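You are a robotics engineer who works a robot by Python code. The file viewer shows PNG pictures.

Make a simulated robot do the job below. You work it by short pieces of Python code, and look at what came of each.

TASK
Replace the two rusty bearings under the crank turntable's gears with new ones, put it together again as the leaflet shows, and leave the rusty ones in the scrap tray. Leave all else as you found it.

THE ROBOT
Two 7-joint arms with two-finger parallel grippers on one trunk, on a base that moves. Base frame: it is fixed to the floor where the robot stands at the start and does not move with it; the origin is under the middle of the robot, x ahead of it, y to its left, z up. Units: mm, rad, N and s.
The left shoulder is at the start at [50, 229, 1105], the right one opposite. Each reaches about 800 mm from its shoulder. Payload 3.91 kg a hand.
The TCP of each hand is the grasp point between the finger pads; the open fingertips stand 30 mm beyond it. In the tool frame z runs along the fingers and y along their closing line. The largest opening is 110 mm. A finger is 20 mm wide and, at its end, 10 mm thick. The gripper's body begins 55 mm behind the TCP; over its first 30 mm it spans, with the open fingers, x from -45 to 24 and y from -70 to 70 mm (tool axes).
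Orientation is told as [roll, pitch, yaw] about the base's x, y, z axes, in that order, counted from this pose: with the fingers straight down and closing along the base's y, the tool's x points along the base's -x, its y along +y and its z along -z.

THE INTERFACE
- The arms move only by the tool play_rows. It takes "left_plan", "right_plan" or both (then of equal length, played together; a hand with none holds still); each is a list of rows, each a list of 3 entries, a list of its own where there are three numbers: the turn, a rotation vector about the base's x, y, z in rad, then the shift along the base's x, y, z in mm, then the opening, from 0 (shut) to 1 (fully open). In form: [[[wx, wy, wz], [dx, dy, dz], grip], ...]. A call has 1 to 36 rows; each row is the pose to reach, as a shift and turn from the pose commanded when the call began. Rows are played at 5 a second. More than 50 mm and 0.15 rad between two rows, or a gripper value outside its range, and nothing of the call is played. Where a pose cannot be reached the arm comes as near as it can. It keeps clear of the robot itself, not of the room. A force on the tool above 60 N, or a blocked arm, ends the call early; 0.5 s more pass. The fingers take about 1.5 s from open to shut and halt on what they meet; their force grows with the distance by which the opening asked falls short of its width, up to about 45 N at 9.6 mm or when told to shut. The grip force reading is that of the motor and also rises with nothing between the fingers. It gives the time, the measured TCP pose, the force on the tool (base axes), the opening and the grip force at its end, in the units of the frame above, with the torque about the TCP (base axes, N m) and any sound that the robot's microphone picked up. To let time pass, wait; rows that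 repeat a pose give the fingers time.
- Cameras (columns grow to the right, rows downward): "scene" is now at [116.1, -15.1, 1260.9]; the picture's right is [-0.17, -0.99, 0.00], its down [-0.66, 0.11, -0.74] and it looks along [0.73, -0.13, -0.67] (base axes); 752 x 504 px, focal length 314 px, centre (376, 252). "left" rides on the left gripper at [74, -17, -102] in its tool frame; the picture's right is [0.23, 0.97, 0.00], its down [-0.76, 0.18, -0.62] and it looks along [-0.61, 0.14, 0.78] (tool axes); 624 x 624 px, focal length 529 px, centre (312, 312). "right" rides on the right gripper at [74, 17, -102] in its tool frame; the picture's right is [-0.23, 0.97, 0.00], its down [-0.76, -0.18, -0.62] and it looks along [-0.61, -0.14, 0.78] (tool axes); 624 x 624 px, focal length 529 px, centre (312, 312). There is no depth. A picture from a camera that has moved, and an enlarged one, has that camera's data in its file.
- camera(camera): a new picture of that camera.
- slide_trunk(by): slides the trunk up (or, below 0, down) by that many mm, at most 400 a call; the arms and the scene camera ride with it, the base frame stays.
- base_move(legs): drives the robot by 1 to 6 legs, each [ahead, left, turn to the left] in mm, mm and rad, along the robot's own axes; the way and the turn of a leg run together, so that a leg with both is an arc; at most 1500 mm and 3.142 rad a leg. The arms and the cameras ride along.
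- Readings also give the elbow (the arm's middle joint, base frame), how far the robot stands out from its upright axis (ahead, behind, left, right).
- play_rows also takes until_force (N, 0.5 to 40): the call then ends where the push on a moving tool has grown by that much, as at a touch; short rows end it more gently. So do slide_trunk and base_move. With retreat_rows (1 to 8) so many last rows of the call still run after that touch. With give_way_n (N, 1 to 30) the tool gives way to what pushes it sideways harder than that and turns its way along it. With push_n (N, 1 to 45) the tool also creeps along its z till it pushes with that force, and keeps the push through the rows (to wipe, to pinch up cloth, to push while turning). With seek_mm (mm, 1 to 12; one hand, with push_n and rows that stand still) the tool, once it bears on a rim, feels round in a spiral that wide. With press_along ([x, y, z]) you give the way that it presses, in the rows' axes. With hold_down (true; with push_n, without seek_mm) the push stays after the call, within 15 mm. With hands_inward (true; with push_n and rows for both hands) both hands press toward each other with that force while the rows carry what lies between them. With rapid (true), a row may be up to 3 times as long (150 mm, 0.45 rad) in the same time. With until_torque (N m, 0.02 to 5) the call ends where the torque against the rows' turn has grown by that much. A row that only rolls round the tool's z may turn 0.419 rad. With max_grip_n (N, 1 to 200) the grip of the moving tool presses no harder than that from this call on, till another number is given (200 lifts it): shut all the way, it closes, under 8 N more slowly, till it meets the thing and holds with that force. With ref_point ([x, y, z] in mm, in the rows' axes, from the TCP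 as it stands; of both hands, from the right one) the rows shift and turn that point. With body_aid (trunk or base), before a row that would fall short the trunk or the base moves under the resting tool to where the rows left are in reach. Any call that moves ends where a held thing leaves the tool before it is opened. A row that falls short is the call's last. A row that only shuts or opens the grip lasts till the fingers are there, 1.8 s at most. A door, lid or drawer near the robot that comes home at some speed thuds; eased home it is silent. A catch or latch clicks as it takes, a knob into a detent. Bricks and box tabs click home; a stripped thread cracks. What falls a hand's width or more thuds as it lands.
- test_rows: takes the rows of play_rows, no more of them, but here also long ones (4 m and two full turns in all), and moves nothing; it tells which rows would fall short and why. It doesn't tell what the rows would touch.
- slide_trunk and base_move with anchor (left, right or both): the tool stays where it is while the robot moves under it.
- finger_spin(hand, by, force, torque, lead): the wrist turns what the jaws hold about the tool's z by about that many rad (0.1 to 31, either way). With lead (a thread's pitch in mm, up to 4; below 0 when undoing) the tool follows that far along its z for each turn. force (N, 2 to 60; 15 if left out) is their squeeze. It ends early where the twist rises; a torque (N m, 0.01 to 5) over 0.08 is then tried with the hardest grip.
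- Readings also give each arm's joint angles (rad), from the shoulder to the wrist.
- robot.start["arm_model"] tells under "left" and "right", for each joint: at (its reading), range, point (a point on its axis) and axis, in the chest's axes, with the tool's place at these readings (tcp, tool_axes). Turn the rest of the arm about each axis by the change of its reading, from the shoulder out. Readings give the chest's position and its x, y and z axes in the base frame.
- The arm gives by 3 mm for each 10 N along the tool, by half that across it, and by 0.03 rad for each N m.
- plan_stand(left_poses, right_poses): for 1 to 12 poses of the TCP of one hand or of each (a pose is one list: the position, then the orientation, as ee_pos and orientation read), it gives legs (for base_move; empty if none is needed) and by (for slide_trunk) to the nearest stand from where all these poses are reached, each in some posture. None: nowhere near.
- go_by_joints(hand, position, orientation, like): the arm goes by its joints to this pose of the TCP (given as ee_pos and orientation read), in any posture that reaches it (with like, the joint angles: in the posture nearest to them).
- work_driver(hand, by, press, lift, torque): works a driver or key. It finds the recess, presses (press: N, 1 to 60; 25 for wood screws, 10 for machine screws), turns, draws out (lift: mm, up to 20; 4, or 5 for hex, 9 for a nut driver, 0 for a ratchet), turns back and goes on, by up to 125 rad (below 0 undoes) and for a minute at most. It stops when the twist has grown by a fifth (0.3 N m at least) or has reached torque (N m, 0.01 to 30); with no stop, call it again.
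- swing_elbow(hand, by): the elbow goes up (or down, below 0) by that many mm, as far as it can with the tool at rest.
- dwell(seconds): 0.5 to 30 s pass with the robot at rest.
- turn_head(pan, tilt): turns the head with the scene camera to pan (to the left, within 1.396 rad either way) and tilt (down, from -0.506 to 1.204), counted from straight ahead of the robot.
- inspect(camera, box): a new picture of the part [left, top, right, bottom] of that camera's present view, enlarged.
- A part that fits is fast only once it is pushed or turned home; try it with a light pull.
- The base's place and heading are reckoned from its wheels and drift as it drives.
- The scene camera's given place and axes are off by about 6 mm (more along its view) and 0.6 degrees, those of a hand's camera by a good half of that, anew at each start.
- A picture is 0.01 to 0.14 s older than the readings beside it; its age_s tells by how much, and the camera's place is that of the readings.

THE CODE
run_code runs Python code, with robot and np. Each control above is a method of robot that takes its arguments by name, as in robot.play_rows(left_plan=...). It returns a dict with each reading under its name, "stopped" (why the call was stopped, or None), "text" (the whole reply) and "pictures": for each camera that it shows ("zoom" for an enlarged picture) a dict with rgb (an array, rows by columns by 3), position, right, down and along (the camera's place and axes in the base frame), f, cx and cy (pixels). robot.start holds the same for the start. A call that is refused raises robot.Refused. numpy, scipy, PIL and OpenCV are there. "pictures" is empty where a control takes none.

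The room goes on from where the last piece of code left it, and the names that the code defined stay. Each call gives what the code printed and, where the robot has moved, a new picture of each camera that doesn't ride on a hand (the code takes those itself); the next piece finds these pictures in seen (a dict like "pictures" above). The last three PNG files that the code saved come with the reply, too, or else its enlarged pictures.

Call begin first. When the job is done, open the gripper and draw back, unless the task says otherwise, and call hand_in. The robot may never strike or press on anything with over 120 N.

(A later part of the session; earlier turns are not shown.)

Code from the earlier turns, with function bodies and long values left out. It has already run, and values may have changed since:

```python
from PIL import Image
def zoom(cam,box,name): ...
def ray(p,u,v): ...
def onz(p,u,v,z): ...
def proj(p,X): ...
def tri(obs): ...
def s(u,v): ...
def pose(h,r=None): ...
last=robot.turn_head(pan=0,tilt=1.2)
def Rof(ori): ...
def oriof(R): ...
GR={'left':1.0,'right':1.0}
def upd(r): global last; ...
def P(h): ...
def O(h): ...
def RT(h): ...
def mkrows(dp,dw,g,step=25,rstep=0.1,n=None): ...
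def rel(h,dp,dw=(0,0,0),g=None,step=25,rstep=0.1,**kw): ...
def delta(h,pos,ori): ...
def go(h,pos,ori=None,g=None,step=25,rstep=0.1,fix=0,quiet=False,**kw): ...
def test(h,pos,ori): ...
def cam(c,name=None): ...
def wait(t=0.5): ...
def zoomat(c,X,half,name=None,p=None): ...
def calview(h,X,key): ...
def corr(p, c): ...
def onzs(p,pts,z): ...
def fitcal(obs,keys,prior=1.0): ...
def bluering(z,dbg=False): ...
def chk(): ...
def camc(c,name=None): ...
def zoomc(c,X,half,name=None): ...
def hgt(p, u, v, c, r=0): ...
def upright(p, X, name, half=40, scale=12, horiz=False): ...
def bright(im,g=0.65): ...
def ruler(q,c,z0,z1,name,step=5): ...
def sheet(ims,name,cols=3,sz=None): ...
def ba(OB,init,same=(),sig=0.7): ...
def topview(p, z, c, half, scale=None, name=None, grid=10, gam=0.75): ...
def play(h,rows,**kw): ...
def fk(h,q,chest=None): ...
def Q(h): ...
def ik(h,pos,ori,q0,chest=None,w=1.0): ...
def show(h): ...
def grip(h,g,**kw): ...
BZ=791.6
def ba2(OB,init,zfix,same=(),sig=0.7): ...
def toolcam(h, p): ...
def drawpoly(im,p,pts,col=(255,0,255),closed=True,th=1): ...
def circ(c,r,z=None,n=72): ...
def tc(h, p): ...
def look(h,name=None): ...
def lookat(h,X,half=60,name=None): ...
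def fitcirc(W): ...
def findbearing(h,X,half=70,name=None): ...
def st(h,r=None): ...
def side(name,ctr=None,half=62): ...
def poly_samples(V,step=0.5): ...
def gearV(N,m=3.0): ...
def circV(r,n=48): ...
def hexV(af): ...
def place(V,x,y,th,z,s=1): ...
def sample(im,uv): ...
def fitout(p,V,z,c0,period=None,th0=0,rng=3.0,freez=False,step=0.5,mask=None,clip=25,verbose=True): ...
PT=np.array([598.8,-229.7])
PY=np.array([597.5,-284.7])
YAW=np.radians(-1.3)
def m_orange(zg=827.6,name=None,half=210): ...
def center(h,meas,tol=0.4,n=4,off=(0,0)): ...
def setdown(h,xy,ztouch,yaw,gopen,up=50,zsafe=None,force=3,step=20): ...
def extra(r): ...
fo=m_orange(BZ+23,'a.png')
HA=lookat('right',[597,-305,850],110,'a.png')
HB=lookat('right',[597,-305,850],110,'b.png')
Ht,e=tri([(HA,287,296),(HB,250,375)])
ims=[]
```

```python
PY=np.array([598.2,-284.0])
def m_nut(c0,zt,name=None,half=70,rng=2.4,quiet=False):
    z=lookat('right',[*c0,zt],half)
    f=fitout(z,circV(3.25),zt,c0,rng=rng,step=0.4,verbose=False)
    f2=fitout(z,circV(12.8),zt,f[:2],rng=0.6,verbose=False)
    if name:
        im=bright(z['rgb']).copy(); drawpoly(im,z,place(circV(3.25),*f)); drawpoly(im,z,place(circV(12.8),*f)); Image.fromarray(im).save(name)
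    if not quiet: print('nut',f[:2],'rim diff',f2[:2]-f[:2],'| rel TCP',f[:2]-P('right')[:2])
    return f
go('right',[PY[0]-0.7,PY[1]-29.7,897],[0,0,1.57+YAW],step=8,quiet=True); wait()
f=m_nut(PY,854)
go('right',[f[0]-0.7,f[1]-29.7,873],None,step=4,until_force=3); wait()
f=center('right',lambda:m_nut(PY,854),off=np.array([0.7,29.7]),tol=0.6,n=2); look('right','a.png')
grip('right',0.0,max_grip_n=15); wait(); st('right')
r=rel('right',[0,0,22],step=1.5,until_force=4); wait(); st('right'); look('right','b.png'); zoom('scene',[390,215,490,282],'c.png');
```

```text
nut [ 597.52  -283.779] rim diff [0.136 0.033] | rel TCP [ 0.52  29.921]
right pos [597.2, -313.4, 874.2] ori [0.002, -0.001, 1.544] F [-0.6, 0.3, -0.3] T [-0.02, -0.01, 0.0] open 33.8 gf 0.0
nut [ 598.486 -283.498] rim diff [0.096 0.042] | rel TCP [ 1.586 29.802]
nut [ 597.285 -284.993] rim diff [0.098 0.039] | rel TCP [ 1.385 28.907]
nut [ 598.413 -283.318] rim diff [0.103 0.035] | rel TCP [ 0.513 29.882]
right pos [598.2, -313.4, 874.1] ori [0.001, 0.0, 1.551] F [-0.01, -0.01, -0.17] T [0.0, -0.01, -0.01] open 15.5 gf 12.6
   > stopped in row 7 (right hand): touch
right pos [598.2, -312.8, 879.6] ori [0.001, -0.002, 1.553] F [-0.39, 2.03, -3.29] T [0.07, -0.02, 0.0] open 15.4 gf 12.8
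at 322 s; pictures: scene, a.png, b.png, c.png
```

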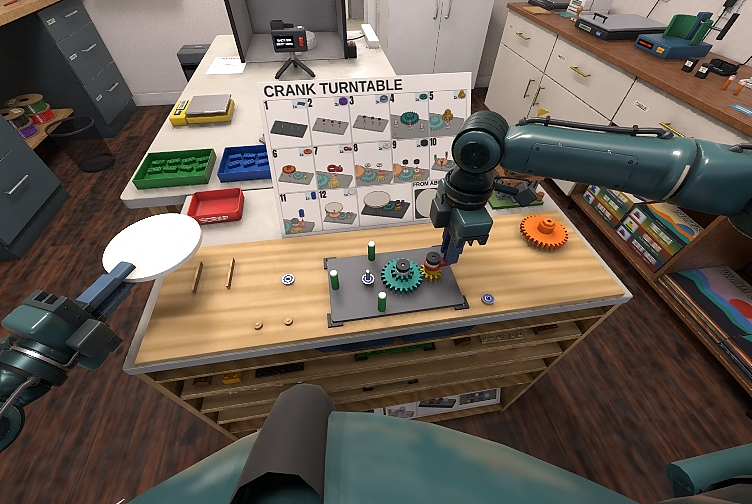

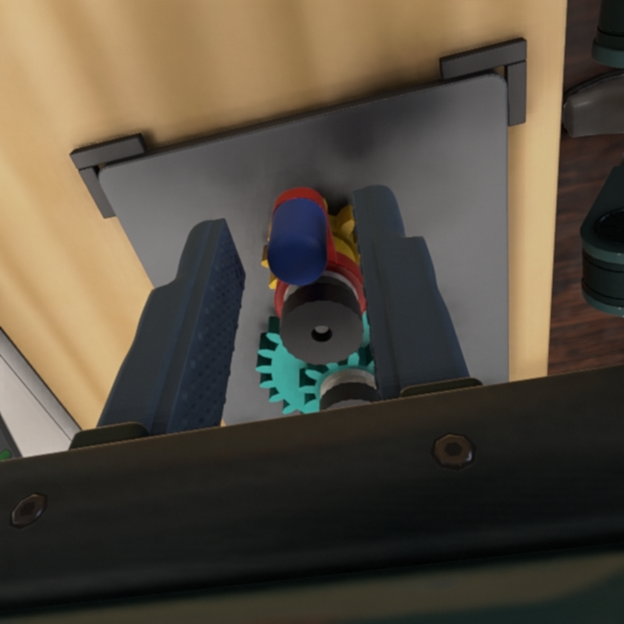

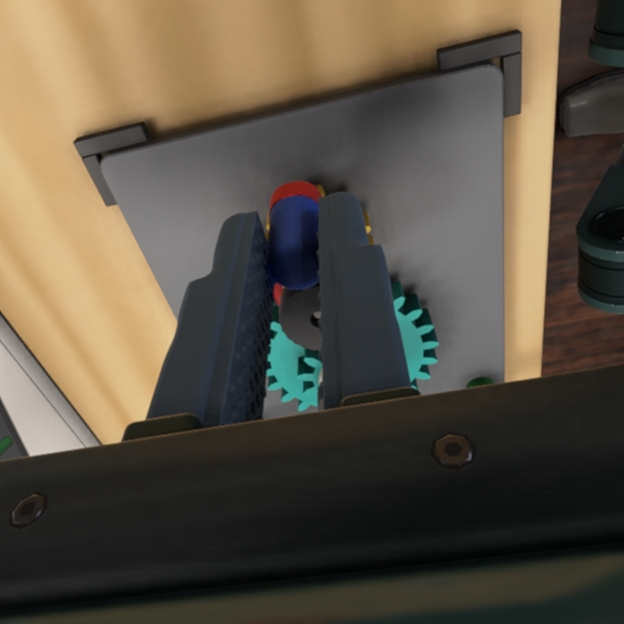

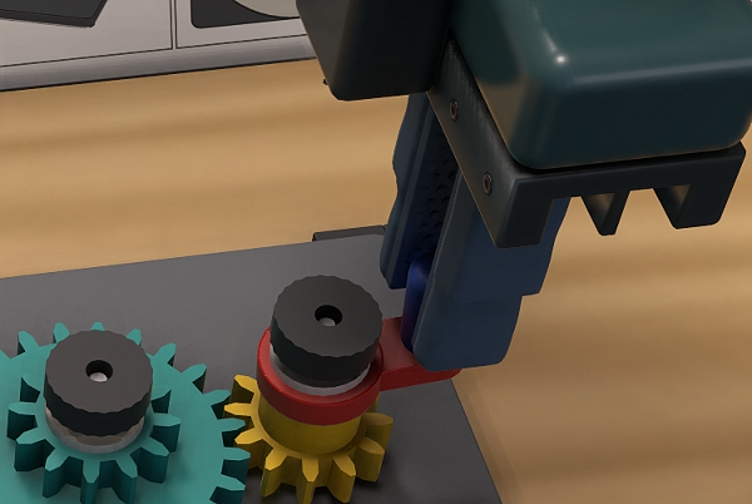

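```python
lookat('right',[597,-318,838],70,'a.png'); lookat('right',[530,-325,798],70,'b.png')
rel('right',[0,0,-5.5],step=1); wait(); st('right')
lookat('right',[530,-325,798],70,'c.png');
```

```text
right pos [597.1, -313.2, 874.4] ori [0.001, 0.0, 1.551] F [-0.16, 0.14, 0.82] T [-0.02, 0.01, 0.04] open 15.4 gf 12.7
at 324 s; pictures: scene, a.png, b.png, c.png
```

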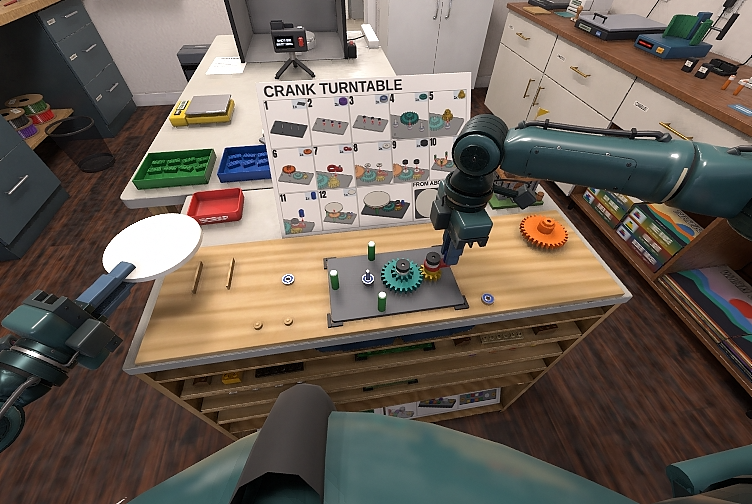

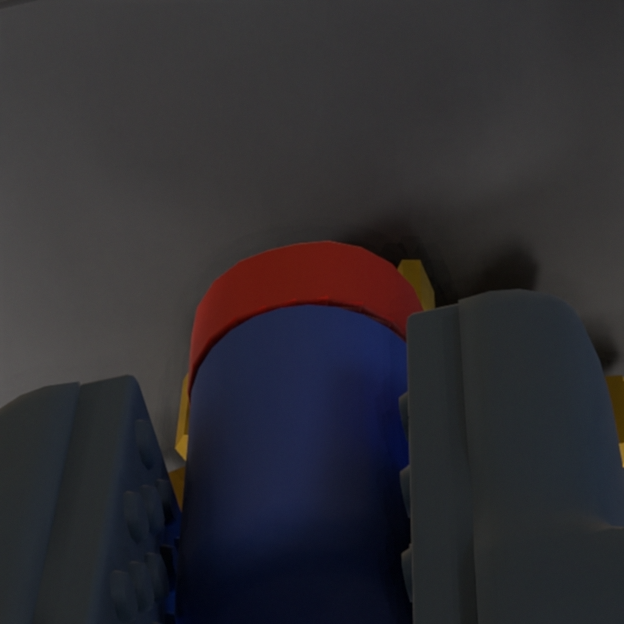

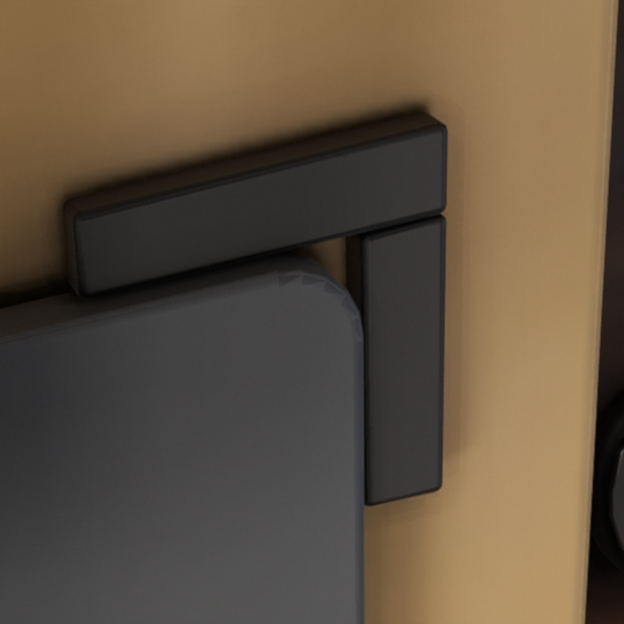

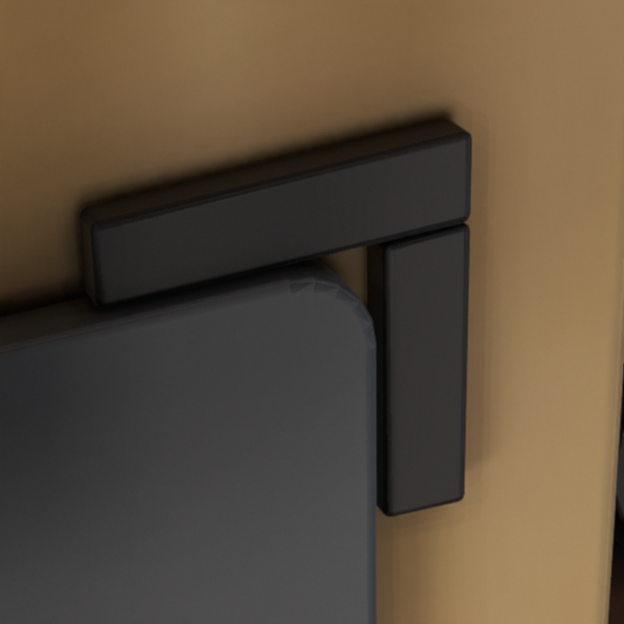

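```python
grip('right',34/110); wait(); rel('right',[0,0,30],step=6)
go('right',[*PT,900],[0,0,-0.7],g=38/110,step=12,quiet=True); wait()
f=m_nut(PT,843.7,'a.png')
go('right',[f[0],f[1],866],[0,0,-0.7],step=4,until_force=3); wait()
f=center('right',lambda:m_nut(PT,843.7,'a.png',half=90),tol=0.4,n=3); st('right'); show('right'); look('right','b.png');
```

```text
nut [ 598.253 -229.729] rim diff [0.119 0.16 ] | rel TCP [-0.447 -1.429]
right pos [598.6, -229.1, 866.3] ori [0.005, 0.002, -0.701] F [0.5, 0.2, 0.5] T [-0.01, 0.0, -0.04] open 38.3 gf 0.1
nut [ 599.067 -229.068] rim diff [0.084 0.244] | rel TCP [ 0.667 -0.268]
nut [ 598.676 -229.183] rim diff [-0.032  0.332] | rel TCP [-1.124  0.217]
nut [ 598.594 -229.228] rim diff [-0.002  0.299] | rel TCP [-1.106  0.272]
nut [ 599.286 -230.169] rim diff [0.107 0.141] | rel TCP [ 1.186 -0.569]
right pos [598.1, -229.6, 866.6] ori [0.005, 0.002, -0.701] F [-0.02, -0.06, 0.17] T [-0.02, 0.02, 0.03] open 38.3 gf 0.0
right [ 1.361  0.621 -1.517  1.745  1.391 -1.527  1.826] elbow [450.9, -492.1, 1071.0] chest z 1124.2
at 337 s; pictures: scene, a.png, b.png
```

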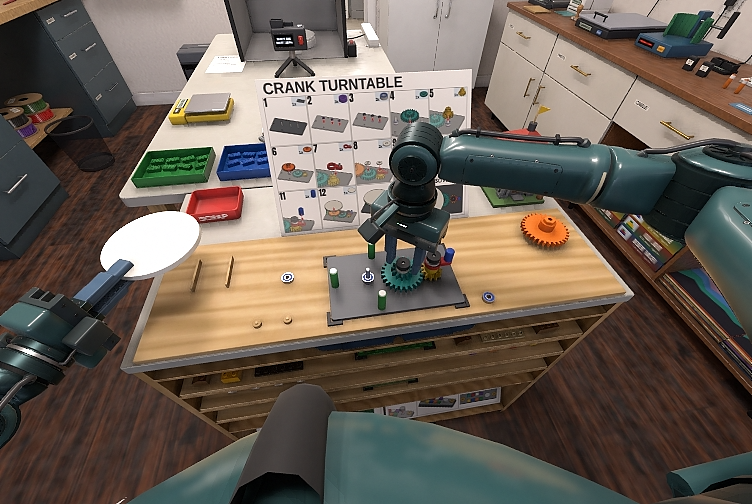

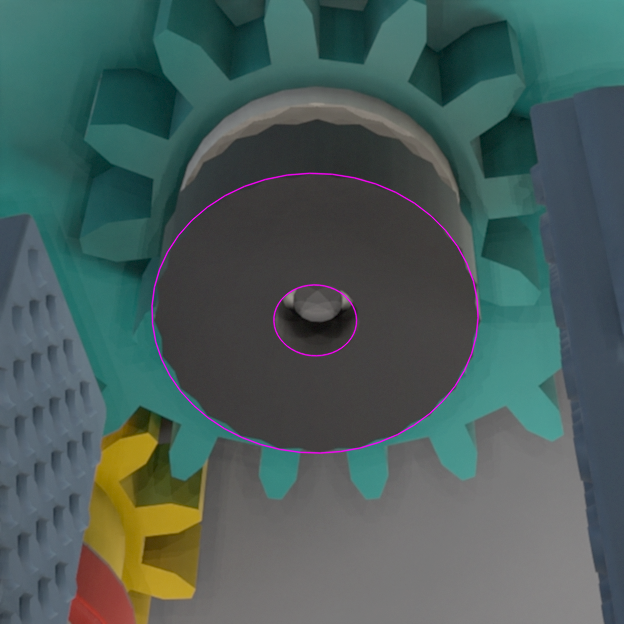

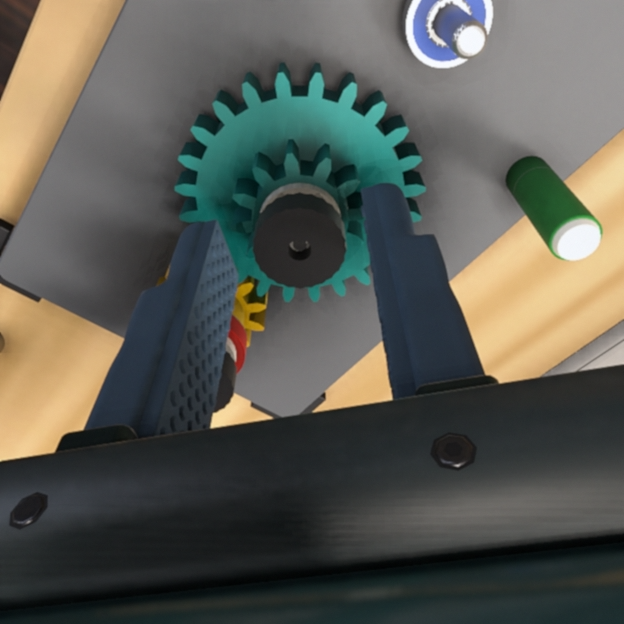

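```python
def nudge(h,e,up=4,dz=0,dw=(0,0,0)):
    e=np.array([e[0],e[1],dz],float); g=GR[h]; dw=list(map(float,dw))
    rows=[[dw,(e+[0,0,up]).tolist(),g],[dw,(e+[0,0,up]).tolist(),g],[dw,(e+[0,0,up/2]).tolist(),g],[dw,e.tolist(),g]]
    play(h,rows); wait()
def center(h,meas,tol=0.4,n=4,off=(0,0),gain=0.8,up=4):
    for i in range(n+1):
        f=meas(); e=f[:2]-P(h)[:2]-off
        if np.linalg.norm(e)<tol or i==n: return f
        if np.linalg.norm(e)>5: print('too far',e); return f
        nudge(h,e*gain,up)
mm=lambda:m_nut(PT,843.7,half=90)
for i in range(3): nudge('right',[0,0]); mm()
f=center('right',mm,tol=0.3,n=4); st('right')
```

```text
nut [ 598.59  -229.106] rim diff [0.025 0.327] | rel TCP [ 1.79  -0.506]
nut [ 598.546 -229.011] rim diff [0.105 0.176] | rel TCP [ 1.846 -0.411]
nut [ 598.488 -228.959] rim diff [0.053 0.211] | rel TCP [ 1.688 -0.359]
nut [ 598.486 -228.961] rim diff [0.066 0.199] | rel TCP [ 1.686 -0.361]
nut [ 599.984 -231.017] rim diff [0.108 0.13 ] | rel TCP [-0.316 -0.517]
nut [ 599.974 -230.981] rim diff [0.113 0.133] | rel TCP [-0.326 -0.581]
nut [ 599.675 -228.855] rim diff [0.06  0.256] | rel TCP [0.375 1.045]
nut [ 597.98  -229.244] rim diff [-0.052  0.365] | rel TCP [-0.02   0.156]
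right pos [598.0, -229.4, 865.6] ori [0.005, 0.002, -0.701] F [0.13, -0.06, -0.05] T [-0.01, 0.01, 0.0] open 38.3 gf 0.1
at 349 s; pictures: scene, 565_zoom.png, 568_zoom.png, 571_zoom.png
```

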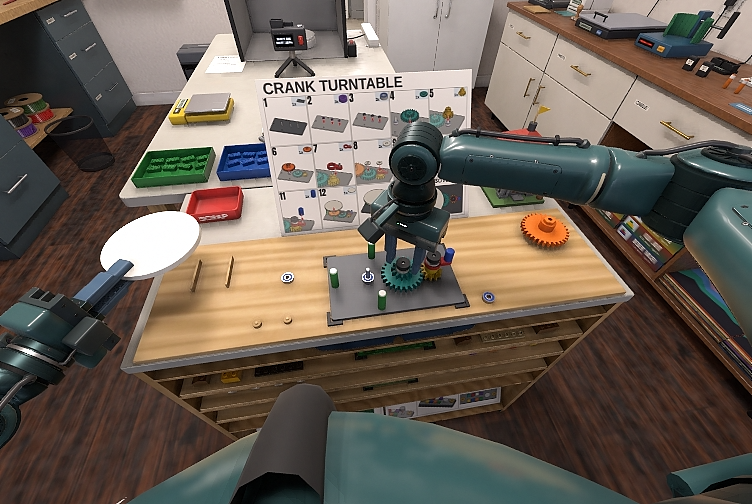

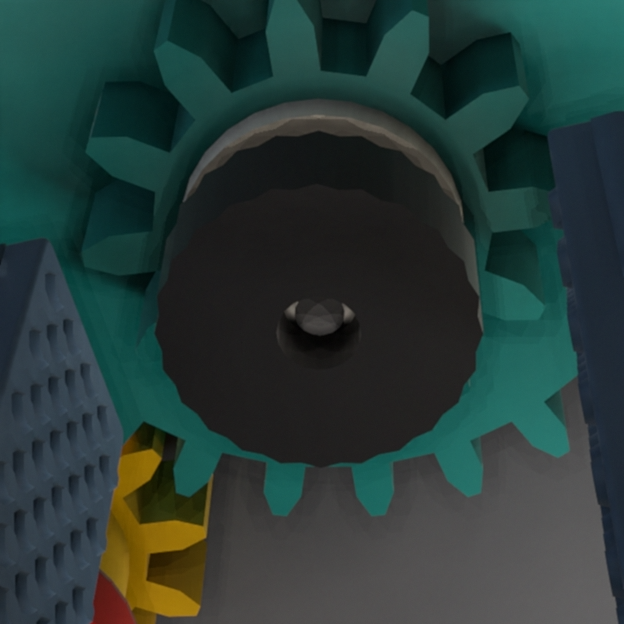

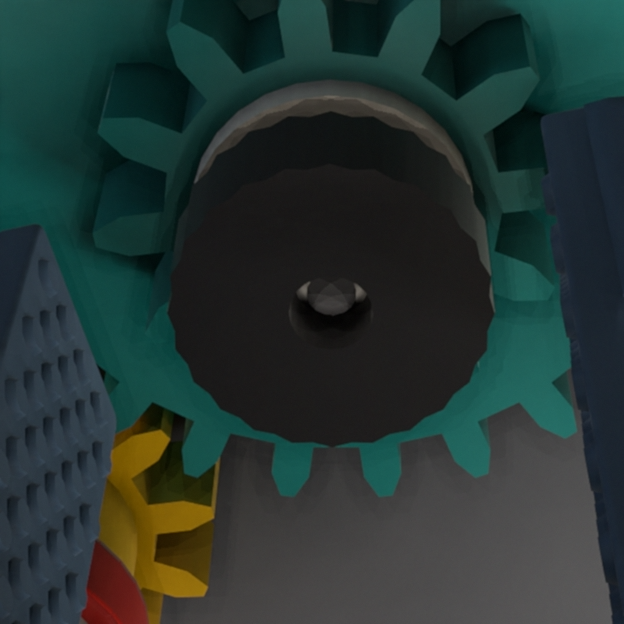

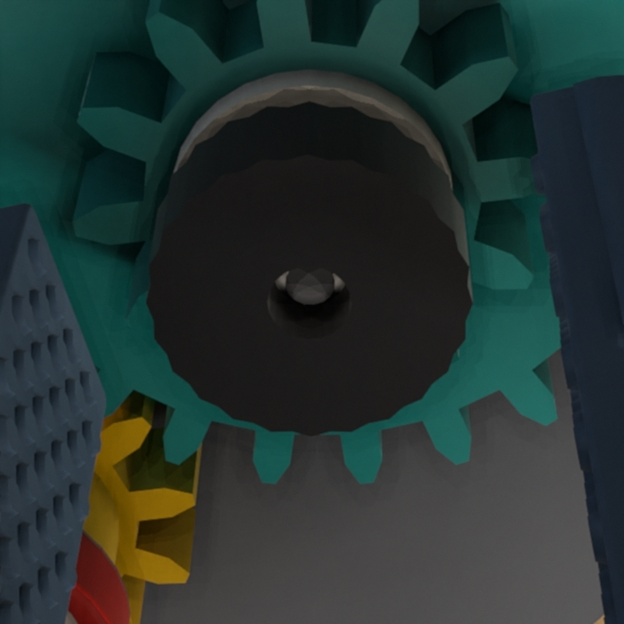

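```python
N0=lookat('right',[*PT,843.7],90)
grip('right',0.0,max_grip_n=35); wait(); st('right')
for i in range(6):
    r=rel('right',[0,0,0],[0,0,0.03]); st('right')
r=rel('right',[0,0,0],[0,0,0.4],rstep=0.05,until_torque=0.5); st('right'); wait(); st('right')
lookat('right',[*PT,843.7],90,'a.png');
```

```text
right pos [598.2, -229.3, 865.7] ori [0.008, 0.003, -0.702] F [0.67, 2.44, -0.43] T [0.01, 0.03, -0.02] open 23.9 gf 29.1
right pos [598.2, -229.3, 865.7] ori [0.005, 0.001, -0.68] F [0.9, 3.2, 0.1] T [0.06, -0.04, -0.3] open 23.9 gf 29.6
right pos [598.2, -229.3, 865.7] ori [0.004, 0.003, -0.655] F [-0.6, 1.3, 1.2] T [0.04, 0.04, -0.31] open 23.9 gf 29.4
right pos [598.2, -229.3, 865.7] ori [0.006, 0.004, -0.624] F [-0.6, 0.2, 2.6] T [0.0, 0.0, -0.33] open 23.9 gf 29.4
right pos [598.2, -229.3, 865.7] ori [0.005, 0.002, -0.593] F [0.5, 0.3, 1.9] T [0.0, 0.0, -0.29] open 23.9 gf 29.4
right pos [598.2, -229.4, 865.7] ori [0.007, 0.005, -0.562] F [0.5, 3.0, 2.8] T [0.01, 0.01, -0.28] open 23.9 gf 29.6
right pos [598.2, -229.4, 865.7] ori [0.004, 0.004, -0.53] F [0.5, 3.4, 0.7] T [0.1, 0.0, -0.27] open 23.9 gf 30.2
right pos [598.1, -229.7, 865.7] ori [0.006, 0.001, -0.123] F [-0.9, 3.0, 1.8] T [-0.03, 0.03, -0.05] open 23.9 gf 29.4
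right pos [598.1, -229.6, 865.7] ori [0.004, 0.001, -0.119] F [0.26, 3.3, 1.7] T [-0.05, 0.0, -0.04] open 23.9 gf 29.1
at 356 s; pictures: scene, a.png
```

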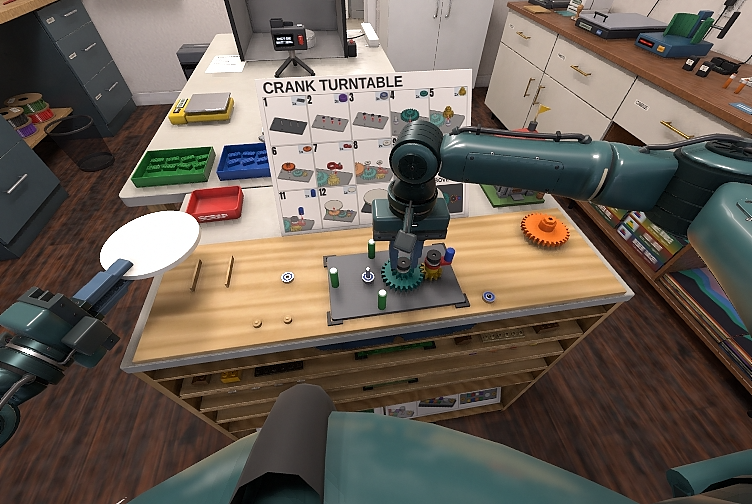

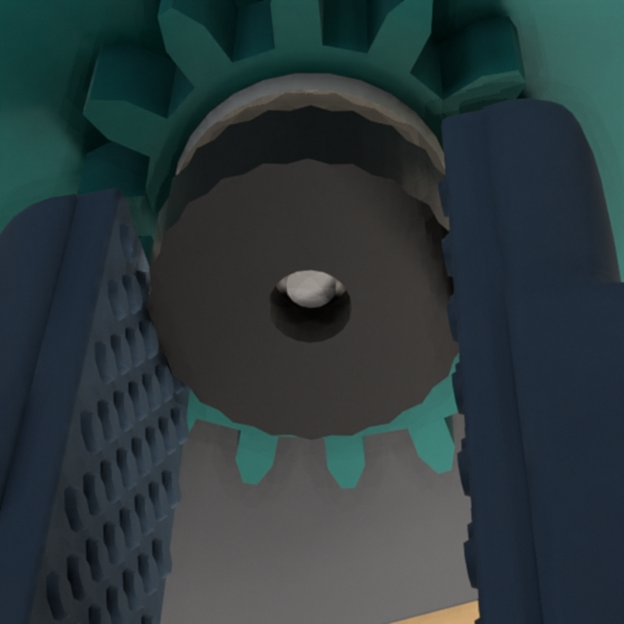

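```python
r=upd(robot.finger_spin(hand='right',by=-1.2,force=15,lead=-1.0)); extra(r); st('right')
r=upd(robot.finger_spin(hand='right',by=-5.0,force=15,lead=-1.0)); extra(r); st('right'); print(r['time'])
wait(); z=lookat('right',[*PT,843.7],90,'a.png')
```

```text
> fingers rolled: -1.204
   > strokes: 2
right pos [598.2, -229.8, 865.2] ori [0.001, 0.003, 1.077] F [0.31, -0.3, 0.02] T [-0.04, 0.01, 0.0] open 38.4 gf 0.1
   > fingers rolled: -4.992
   > strokes: 3
right pos [600.0, -229.6, 866.5] ori [-0.001, -0.006, 2.931] F [0.18, 0.0, -0.18] T [-0.01, 0.0, 0.02] open 38.4 gf 0.1
384.6
at 385 s; pictures: scene, a.png
```

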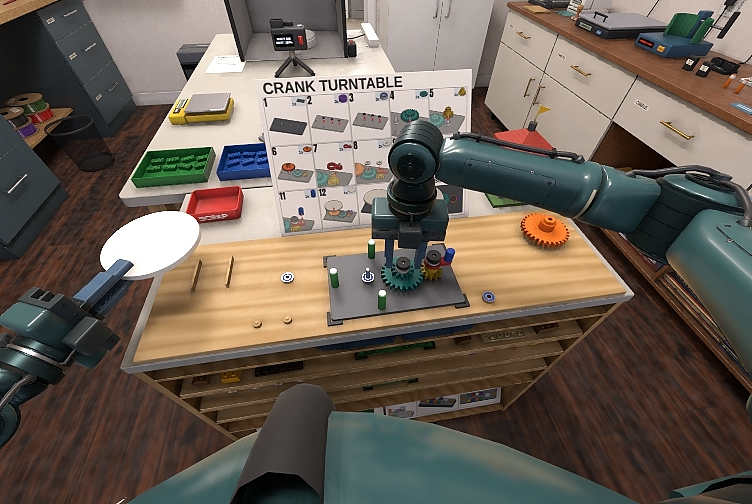

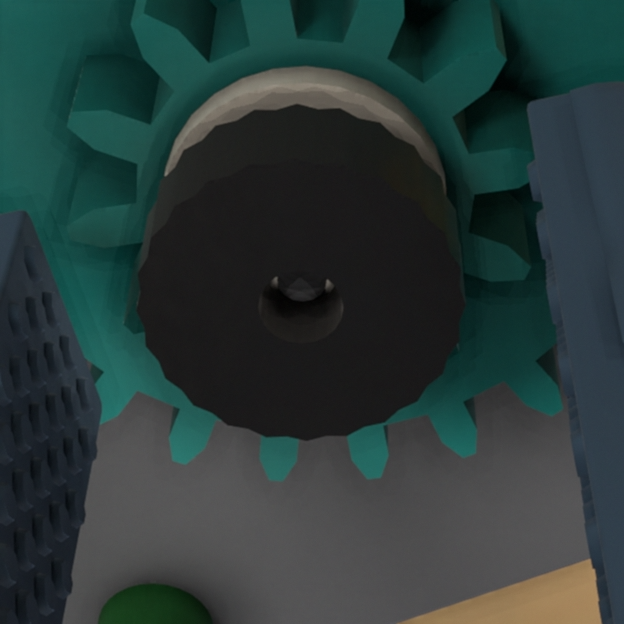

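```python
r=upd(robot.finger_spin(hand='right',by=-25,force=15,lead=-1.0)); extra(r); st('right'); print(r['time'])
wait(); z=lookat('right',[*PT,848],90,'a.png'); zoom('scene',[375,245,455,299],'b.png');
```

```text
> fingers rolled: -16.581
   > strokes: 6
right pos [599.1, -229.2, 869.7] ori [0.001, -0.006, -2.48] F [0.08, 0.13, -0.04] T [-0.01, -0.01, -0.02] open 38.4 gf 0.1
454.6
at 455 s; pictures: scene, a.png, b.png
```

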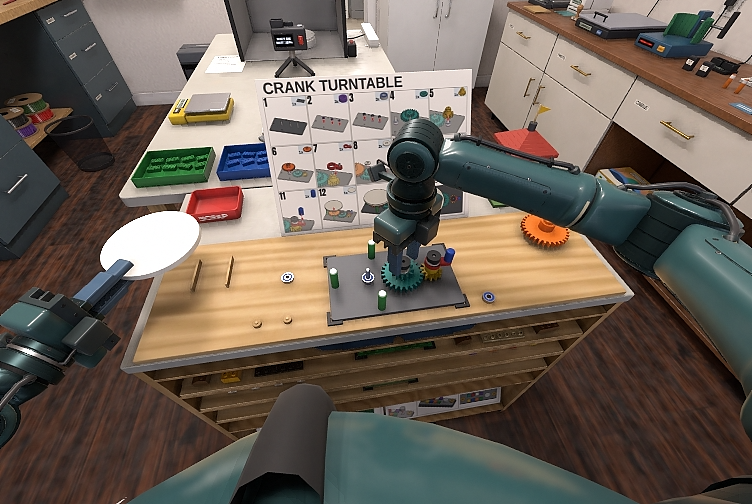

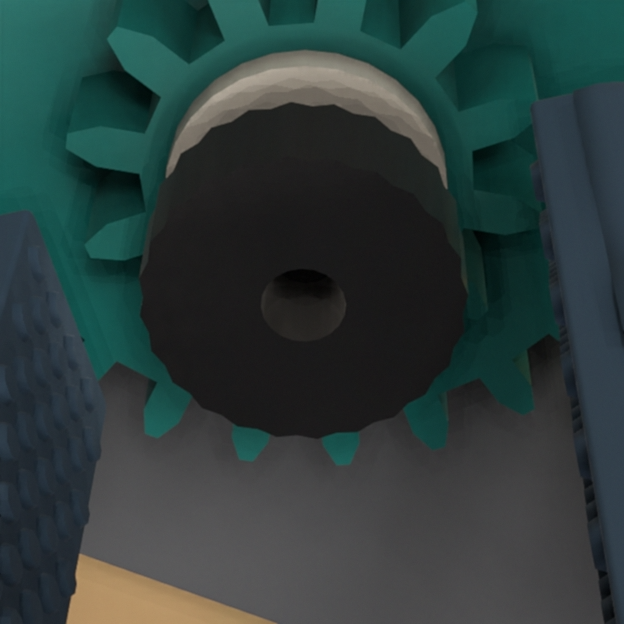

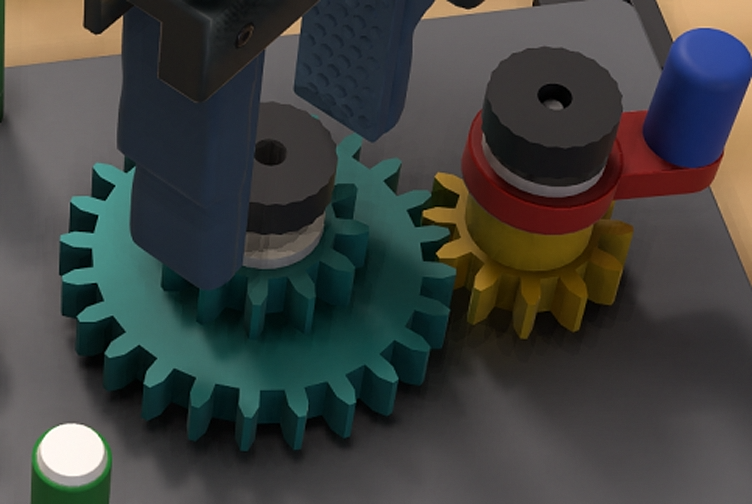

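```python
TURN_T=0.58+1.2+5.0+16.58
r=upd(robot.finger_spin(hand='right',by=-25,force=15,lead=-1.0)); extra(r); st('right'); print(r['time'],r['stopped']); show('right')
wait(); z=lookat('right',[*PT,850],90,'a.png'); zoom('scene',[375,245,455,299],'b.png');
```

```text
> fingers rolled: -2.967
   > strokes: 2
   > stopped: it has come off its thread and is still held
right pos [598.8, -228.7, 874.3] ori [0.006, -0.005, -2.649] F [-0.1, 0.6, 0.6] T [-0.04, 0.01, -0.01] open 24.3 gf 12.2
472.1 it has come off its thread and is still held
right [ 1.152  0.574 -1.218  1.744  1.239 -1.742 -2.553] elbow [443.3, -481.9, 1021.0] chest z 1124.6
at 473 s; pictures: scene, a.png, b.png
```

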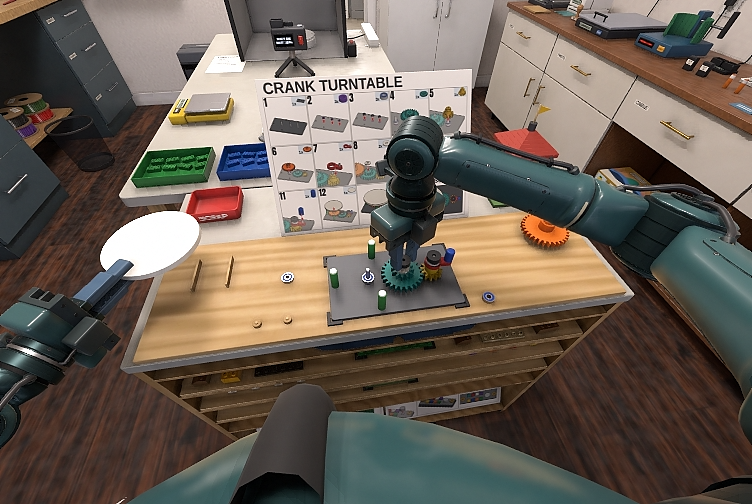

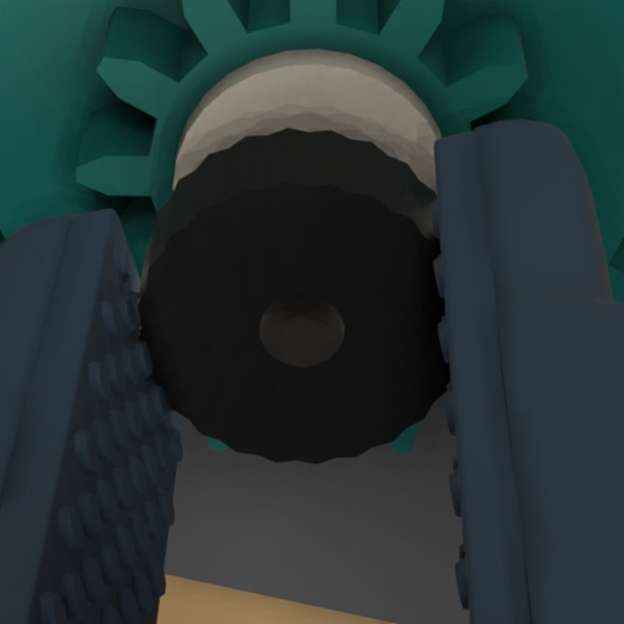

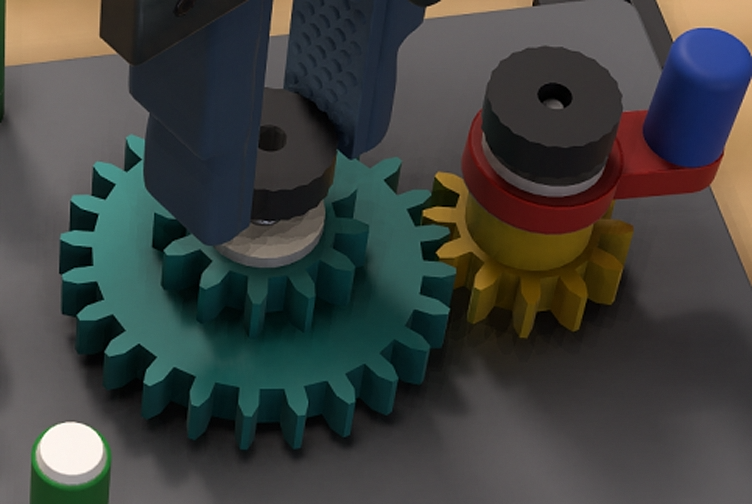

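```python
GR['right']=0.0
r=rel('right',[0,0,12],step=1.5,until_force=3,max_grip_n=20); st('right')
if not r['stopped']:
    rel('right',[0,0,25],step=8)
    rel('right',[0,0,0],[0,0,-1.82],rstep=0.13); rel('right',[0,0,0],[0,0,-1.82],rstep=0.13); wait(); st('right')
    r=upd(robot.swing_elbow(hand='right',by=70)); show('right')
    f=m_nut(P('right')[:2],P('right')[2]-22,'a.png',half=90); zoom('scene',[375,245,455,299],'b.png')
```

```text
right pos [599.4, -229.9, 887.0] ori [0.006, -0.005, -2.65] F [-0.1, 0.4, 0.8] T [0.01, -0.05, -0.01] open 24.5 gf 18.8
right pos [597.8, -229.3, 912.5] ori [0.006, -0.002, -0.007] F [0.51, 0.21, -0.08] T [-0.03, 0.0, 0.0] open 24.5 gf 18.3
right [ 1.468  0.627 -1.517  1.766  1.489 -1.576  1.141] elbow [452.5, -497.7, 1102.2] chest z 1126.6
nut [ 598.208 -229.573] rim diff [0.043 0.1  ] | rel TCP [ 0.308 -0.173]
at 484 s; pictures: scene, a.png, b.png
```

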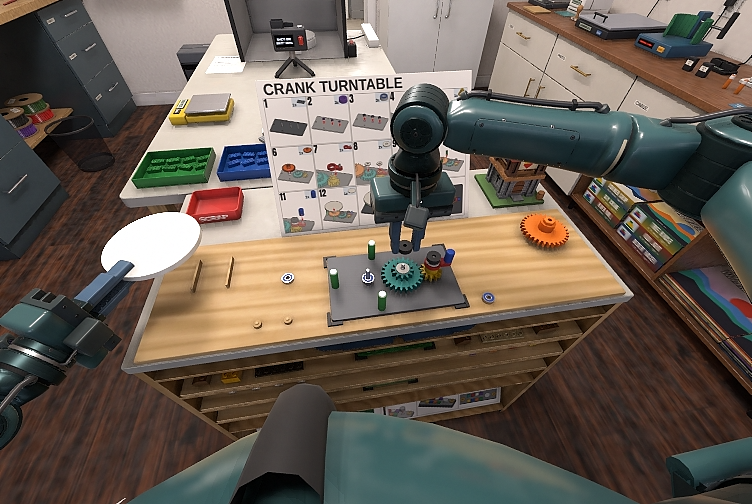

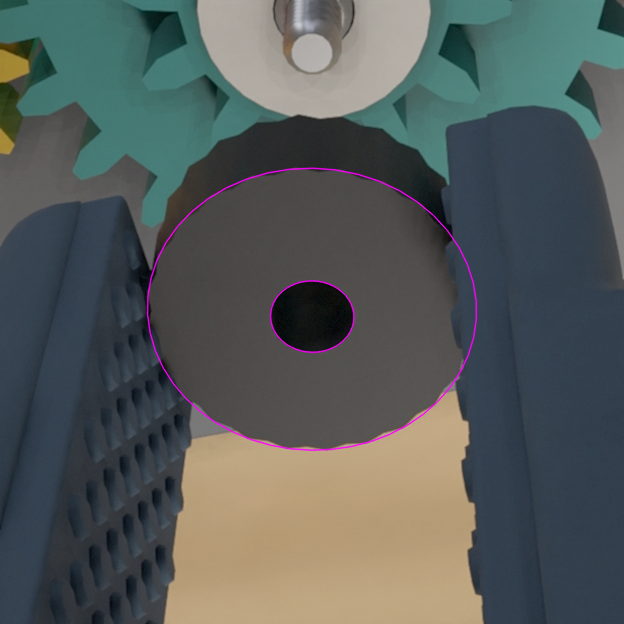

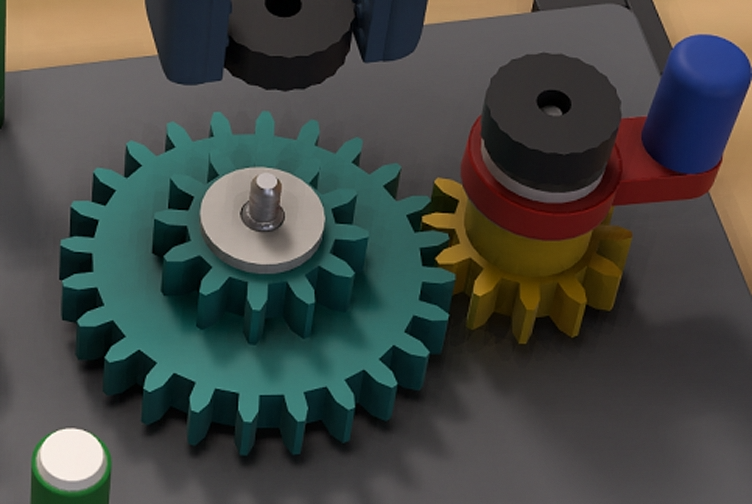

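```python
setdown('right',[545,-440],825.8,0,38,up=40)
NUT1=m_nut([545,-440],BZ+12.2,'a.png')
go('right',[560,-380,910],[0,0,0],step=20,quiet=True)
go('right',[*PT,895],[0,0,0],step=20,quiet=True); wait()
W0=lookat('right',[*PT,832],70,'b.png')
```

```text
> stopped in row 8 (right hand): touch
right pos [544.1, -440.6, 826.2] ori [-0.001, -0.002, 0.005] F [-0.2, -0.4, -0.4] T [-0.01, 0.04, 0.0] open 24.5 gf 18.9
nut [ 546.31  -440.838] rim diff [-0.024  0.015] | rel TCP [ 0.31  -1.238]
at 499 s; pictures: scene, a.png, b.png
```

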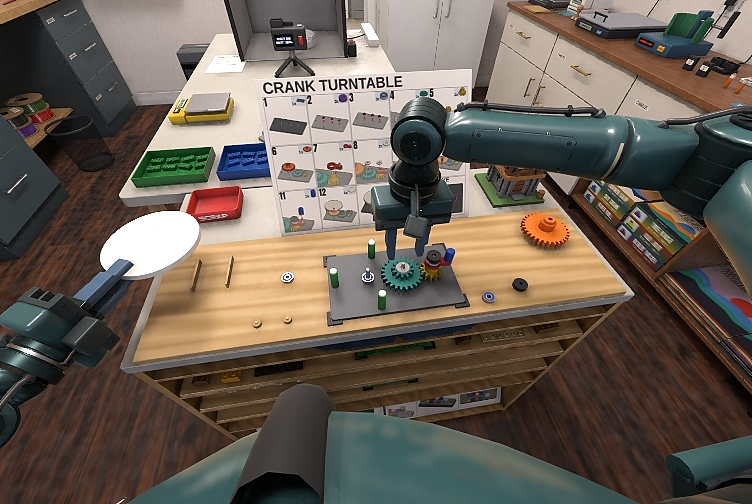

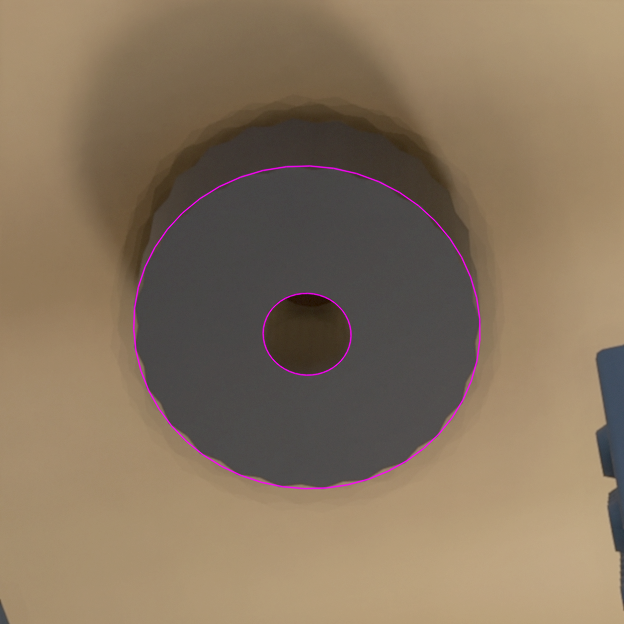

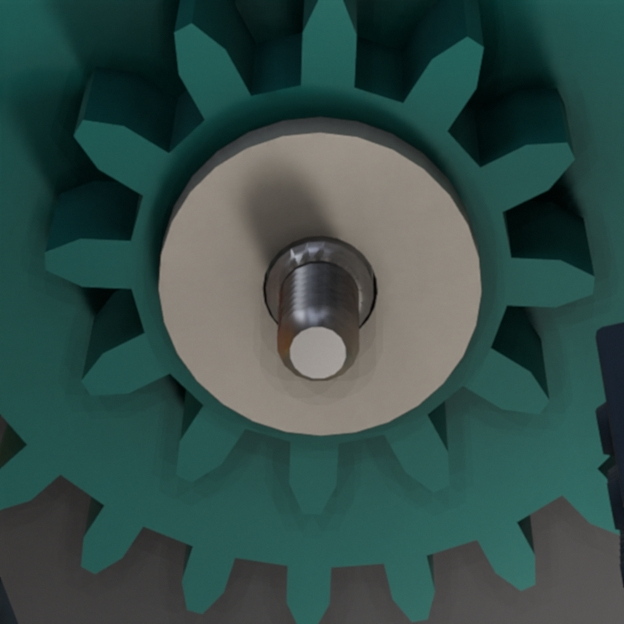

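```python
YM=np.pi/2+YAW
go('right',[*PT,915],[0,0,0.5],step=20,quiet=True)
go('right',[*PY,905],[0,0,YM],g=36/110,step=15,quiet=True); wait()
f=m_nut(PY,854)
go('right',[f[0],f[1],876.3],[0,0,YM],step=4,until_force=3); wait()
f=center('right',lambda:m_nut(PY,854,'a.png',half=90),tol=0.35,n=5); st('right')
rel('right',[0,0,0],[0,0,-0.68],rstep=0.05,until_force=2); wait(); st('right'); m_nut(PY,854,half=90); look('right','b.png');
```

```text
nut [ 597.348 -284.573] rim diff [-0.251 -0.175] | rel TCP [-0.452  1.027]
right pos [597.2, -283.7, 876.1] ori [0.001, -0.002, 1.549] F [0.1, -0.7, 0.1] T [0.02, -0.02, 0.04] open 35.7 gf 0.0
nut [ 597.424 -283.472] rim diff [-0.117 -0.06 ] | rel TCP [0.224 0.328]
nut [ 596.855 -285.227] rim diff [-0.016 -0.16 ] | rel TCP [-0.945  0.473]
nut [ 597.753 -283.68 ] rim diff [-0.075  0.029] | rel TCP [-0.447  0.02 ]
nut [ 597.937 -284.185] rim diff [-0.098 -0.333] | rel TCP [ 0.137 -0.585]
nut [ 597.357 -284.802] rim diff [-0.158 -0.046] | rel TCP [-0.743  0.498]
nut [ 597.576 -283.246] rim diff [-0.166  0.024] | rel TCP [ 1.176 -0.746]
right pos [596.4, -282.5, 876.6] ori [0.001, 0.005, 1.55] F [-0.08, 0.04, 0.54] T [0.02, -0.02, -0.01] open 35.7 gf 0.2
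right pos [597.2, -284.8, 877.1] ori [0.001, 0.005, 0.871] F [-0.03, -0.09, 0.11] T [0.02, -0.02, -0.02] open 35.7 gf 0.0
nut [ 597.281 -284.022] rim diff [-0.326 -0.213] | rel TCP [0.081 0.778]
at 518 s; pictures: scene, a.png, b.png
```

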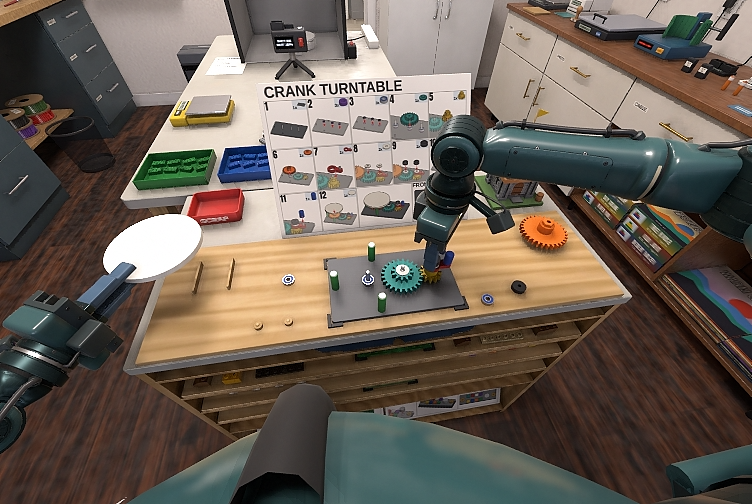

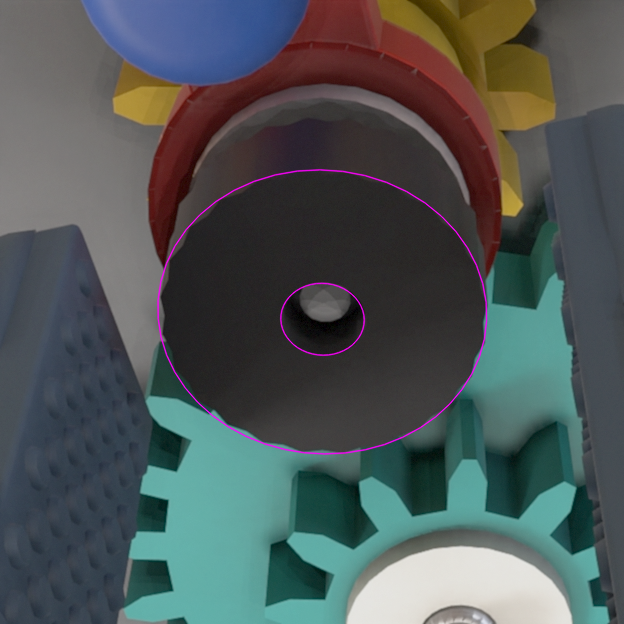

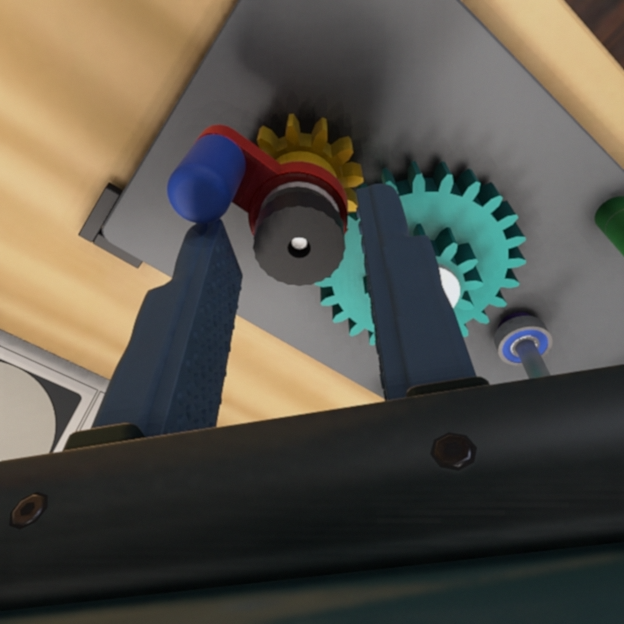

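```python
grip('right',0.0,max_grip_n=35); wait(); st('right')
rel('right',[0,0,0],[0,0,0.06],rstep=0.03); st('right')
r=rel('right',[0,0,0.2],[0,0,1.30],rstep=0.07,until_torque=0.5); wait(); st('right'); look('right','a.png')
grip('right',35/110); wait(); st('right'); m_nut(PY,854.2,half=90)
```

```text
right pos [596.9, -284.6, 877.1] ori [-0.001, 0.003, 0.871] F [-0.06, -0.57, 0.23] T [0.01, 0.03, 0.0] open 24.0 gf 30.2
right pos [597.3, -284.3, 877.1] ori [-0.001, 0.005, 0.919] F [-0.7, -1.9, -0.1] T [-0.02, 0.0, -0.31] open 24.0 gf 31.1
right pos [598.7, -284.6, 878.4] ori [-0.007, 0.005, 2.222] F [3.31, -1.87, 3.29] T [-0.13, -0.03, 0.0] open 24.0 gf 30.5
right pos [598.9, -284.4, 878.4] ori [-0.004, 0.004, 2.222] F [0.24, -0.16, -0.22] T [-0.02, 0.02, 0.03] open 35.2 gf 0.1
nut [ 598.307 -283.279] rim diff [-0.031 -0.063] | rel TCP [-0.593  1.121]
at 527 s; pictures: scene, a.png
```

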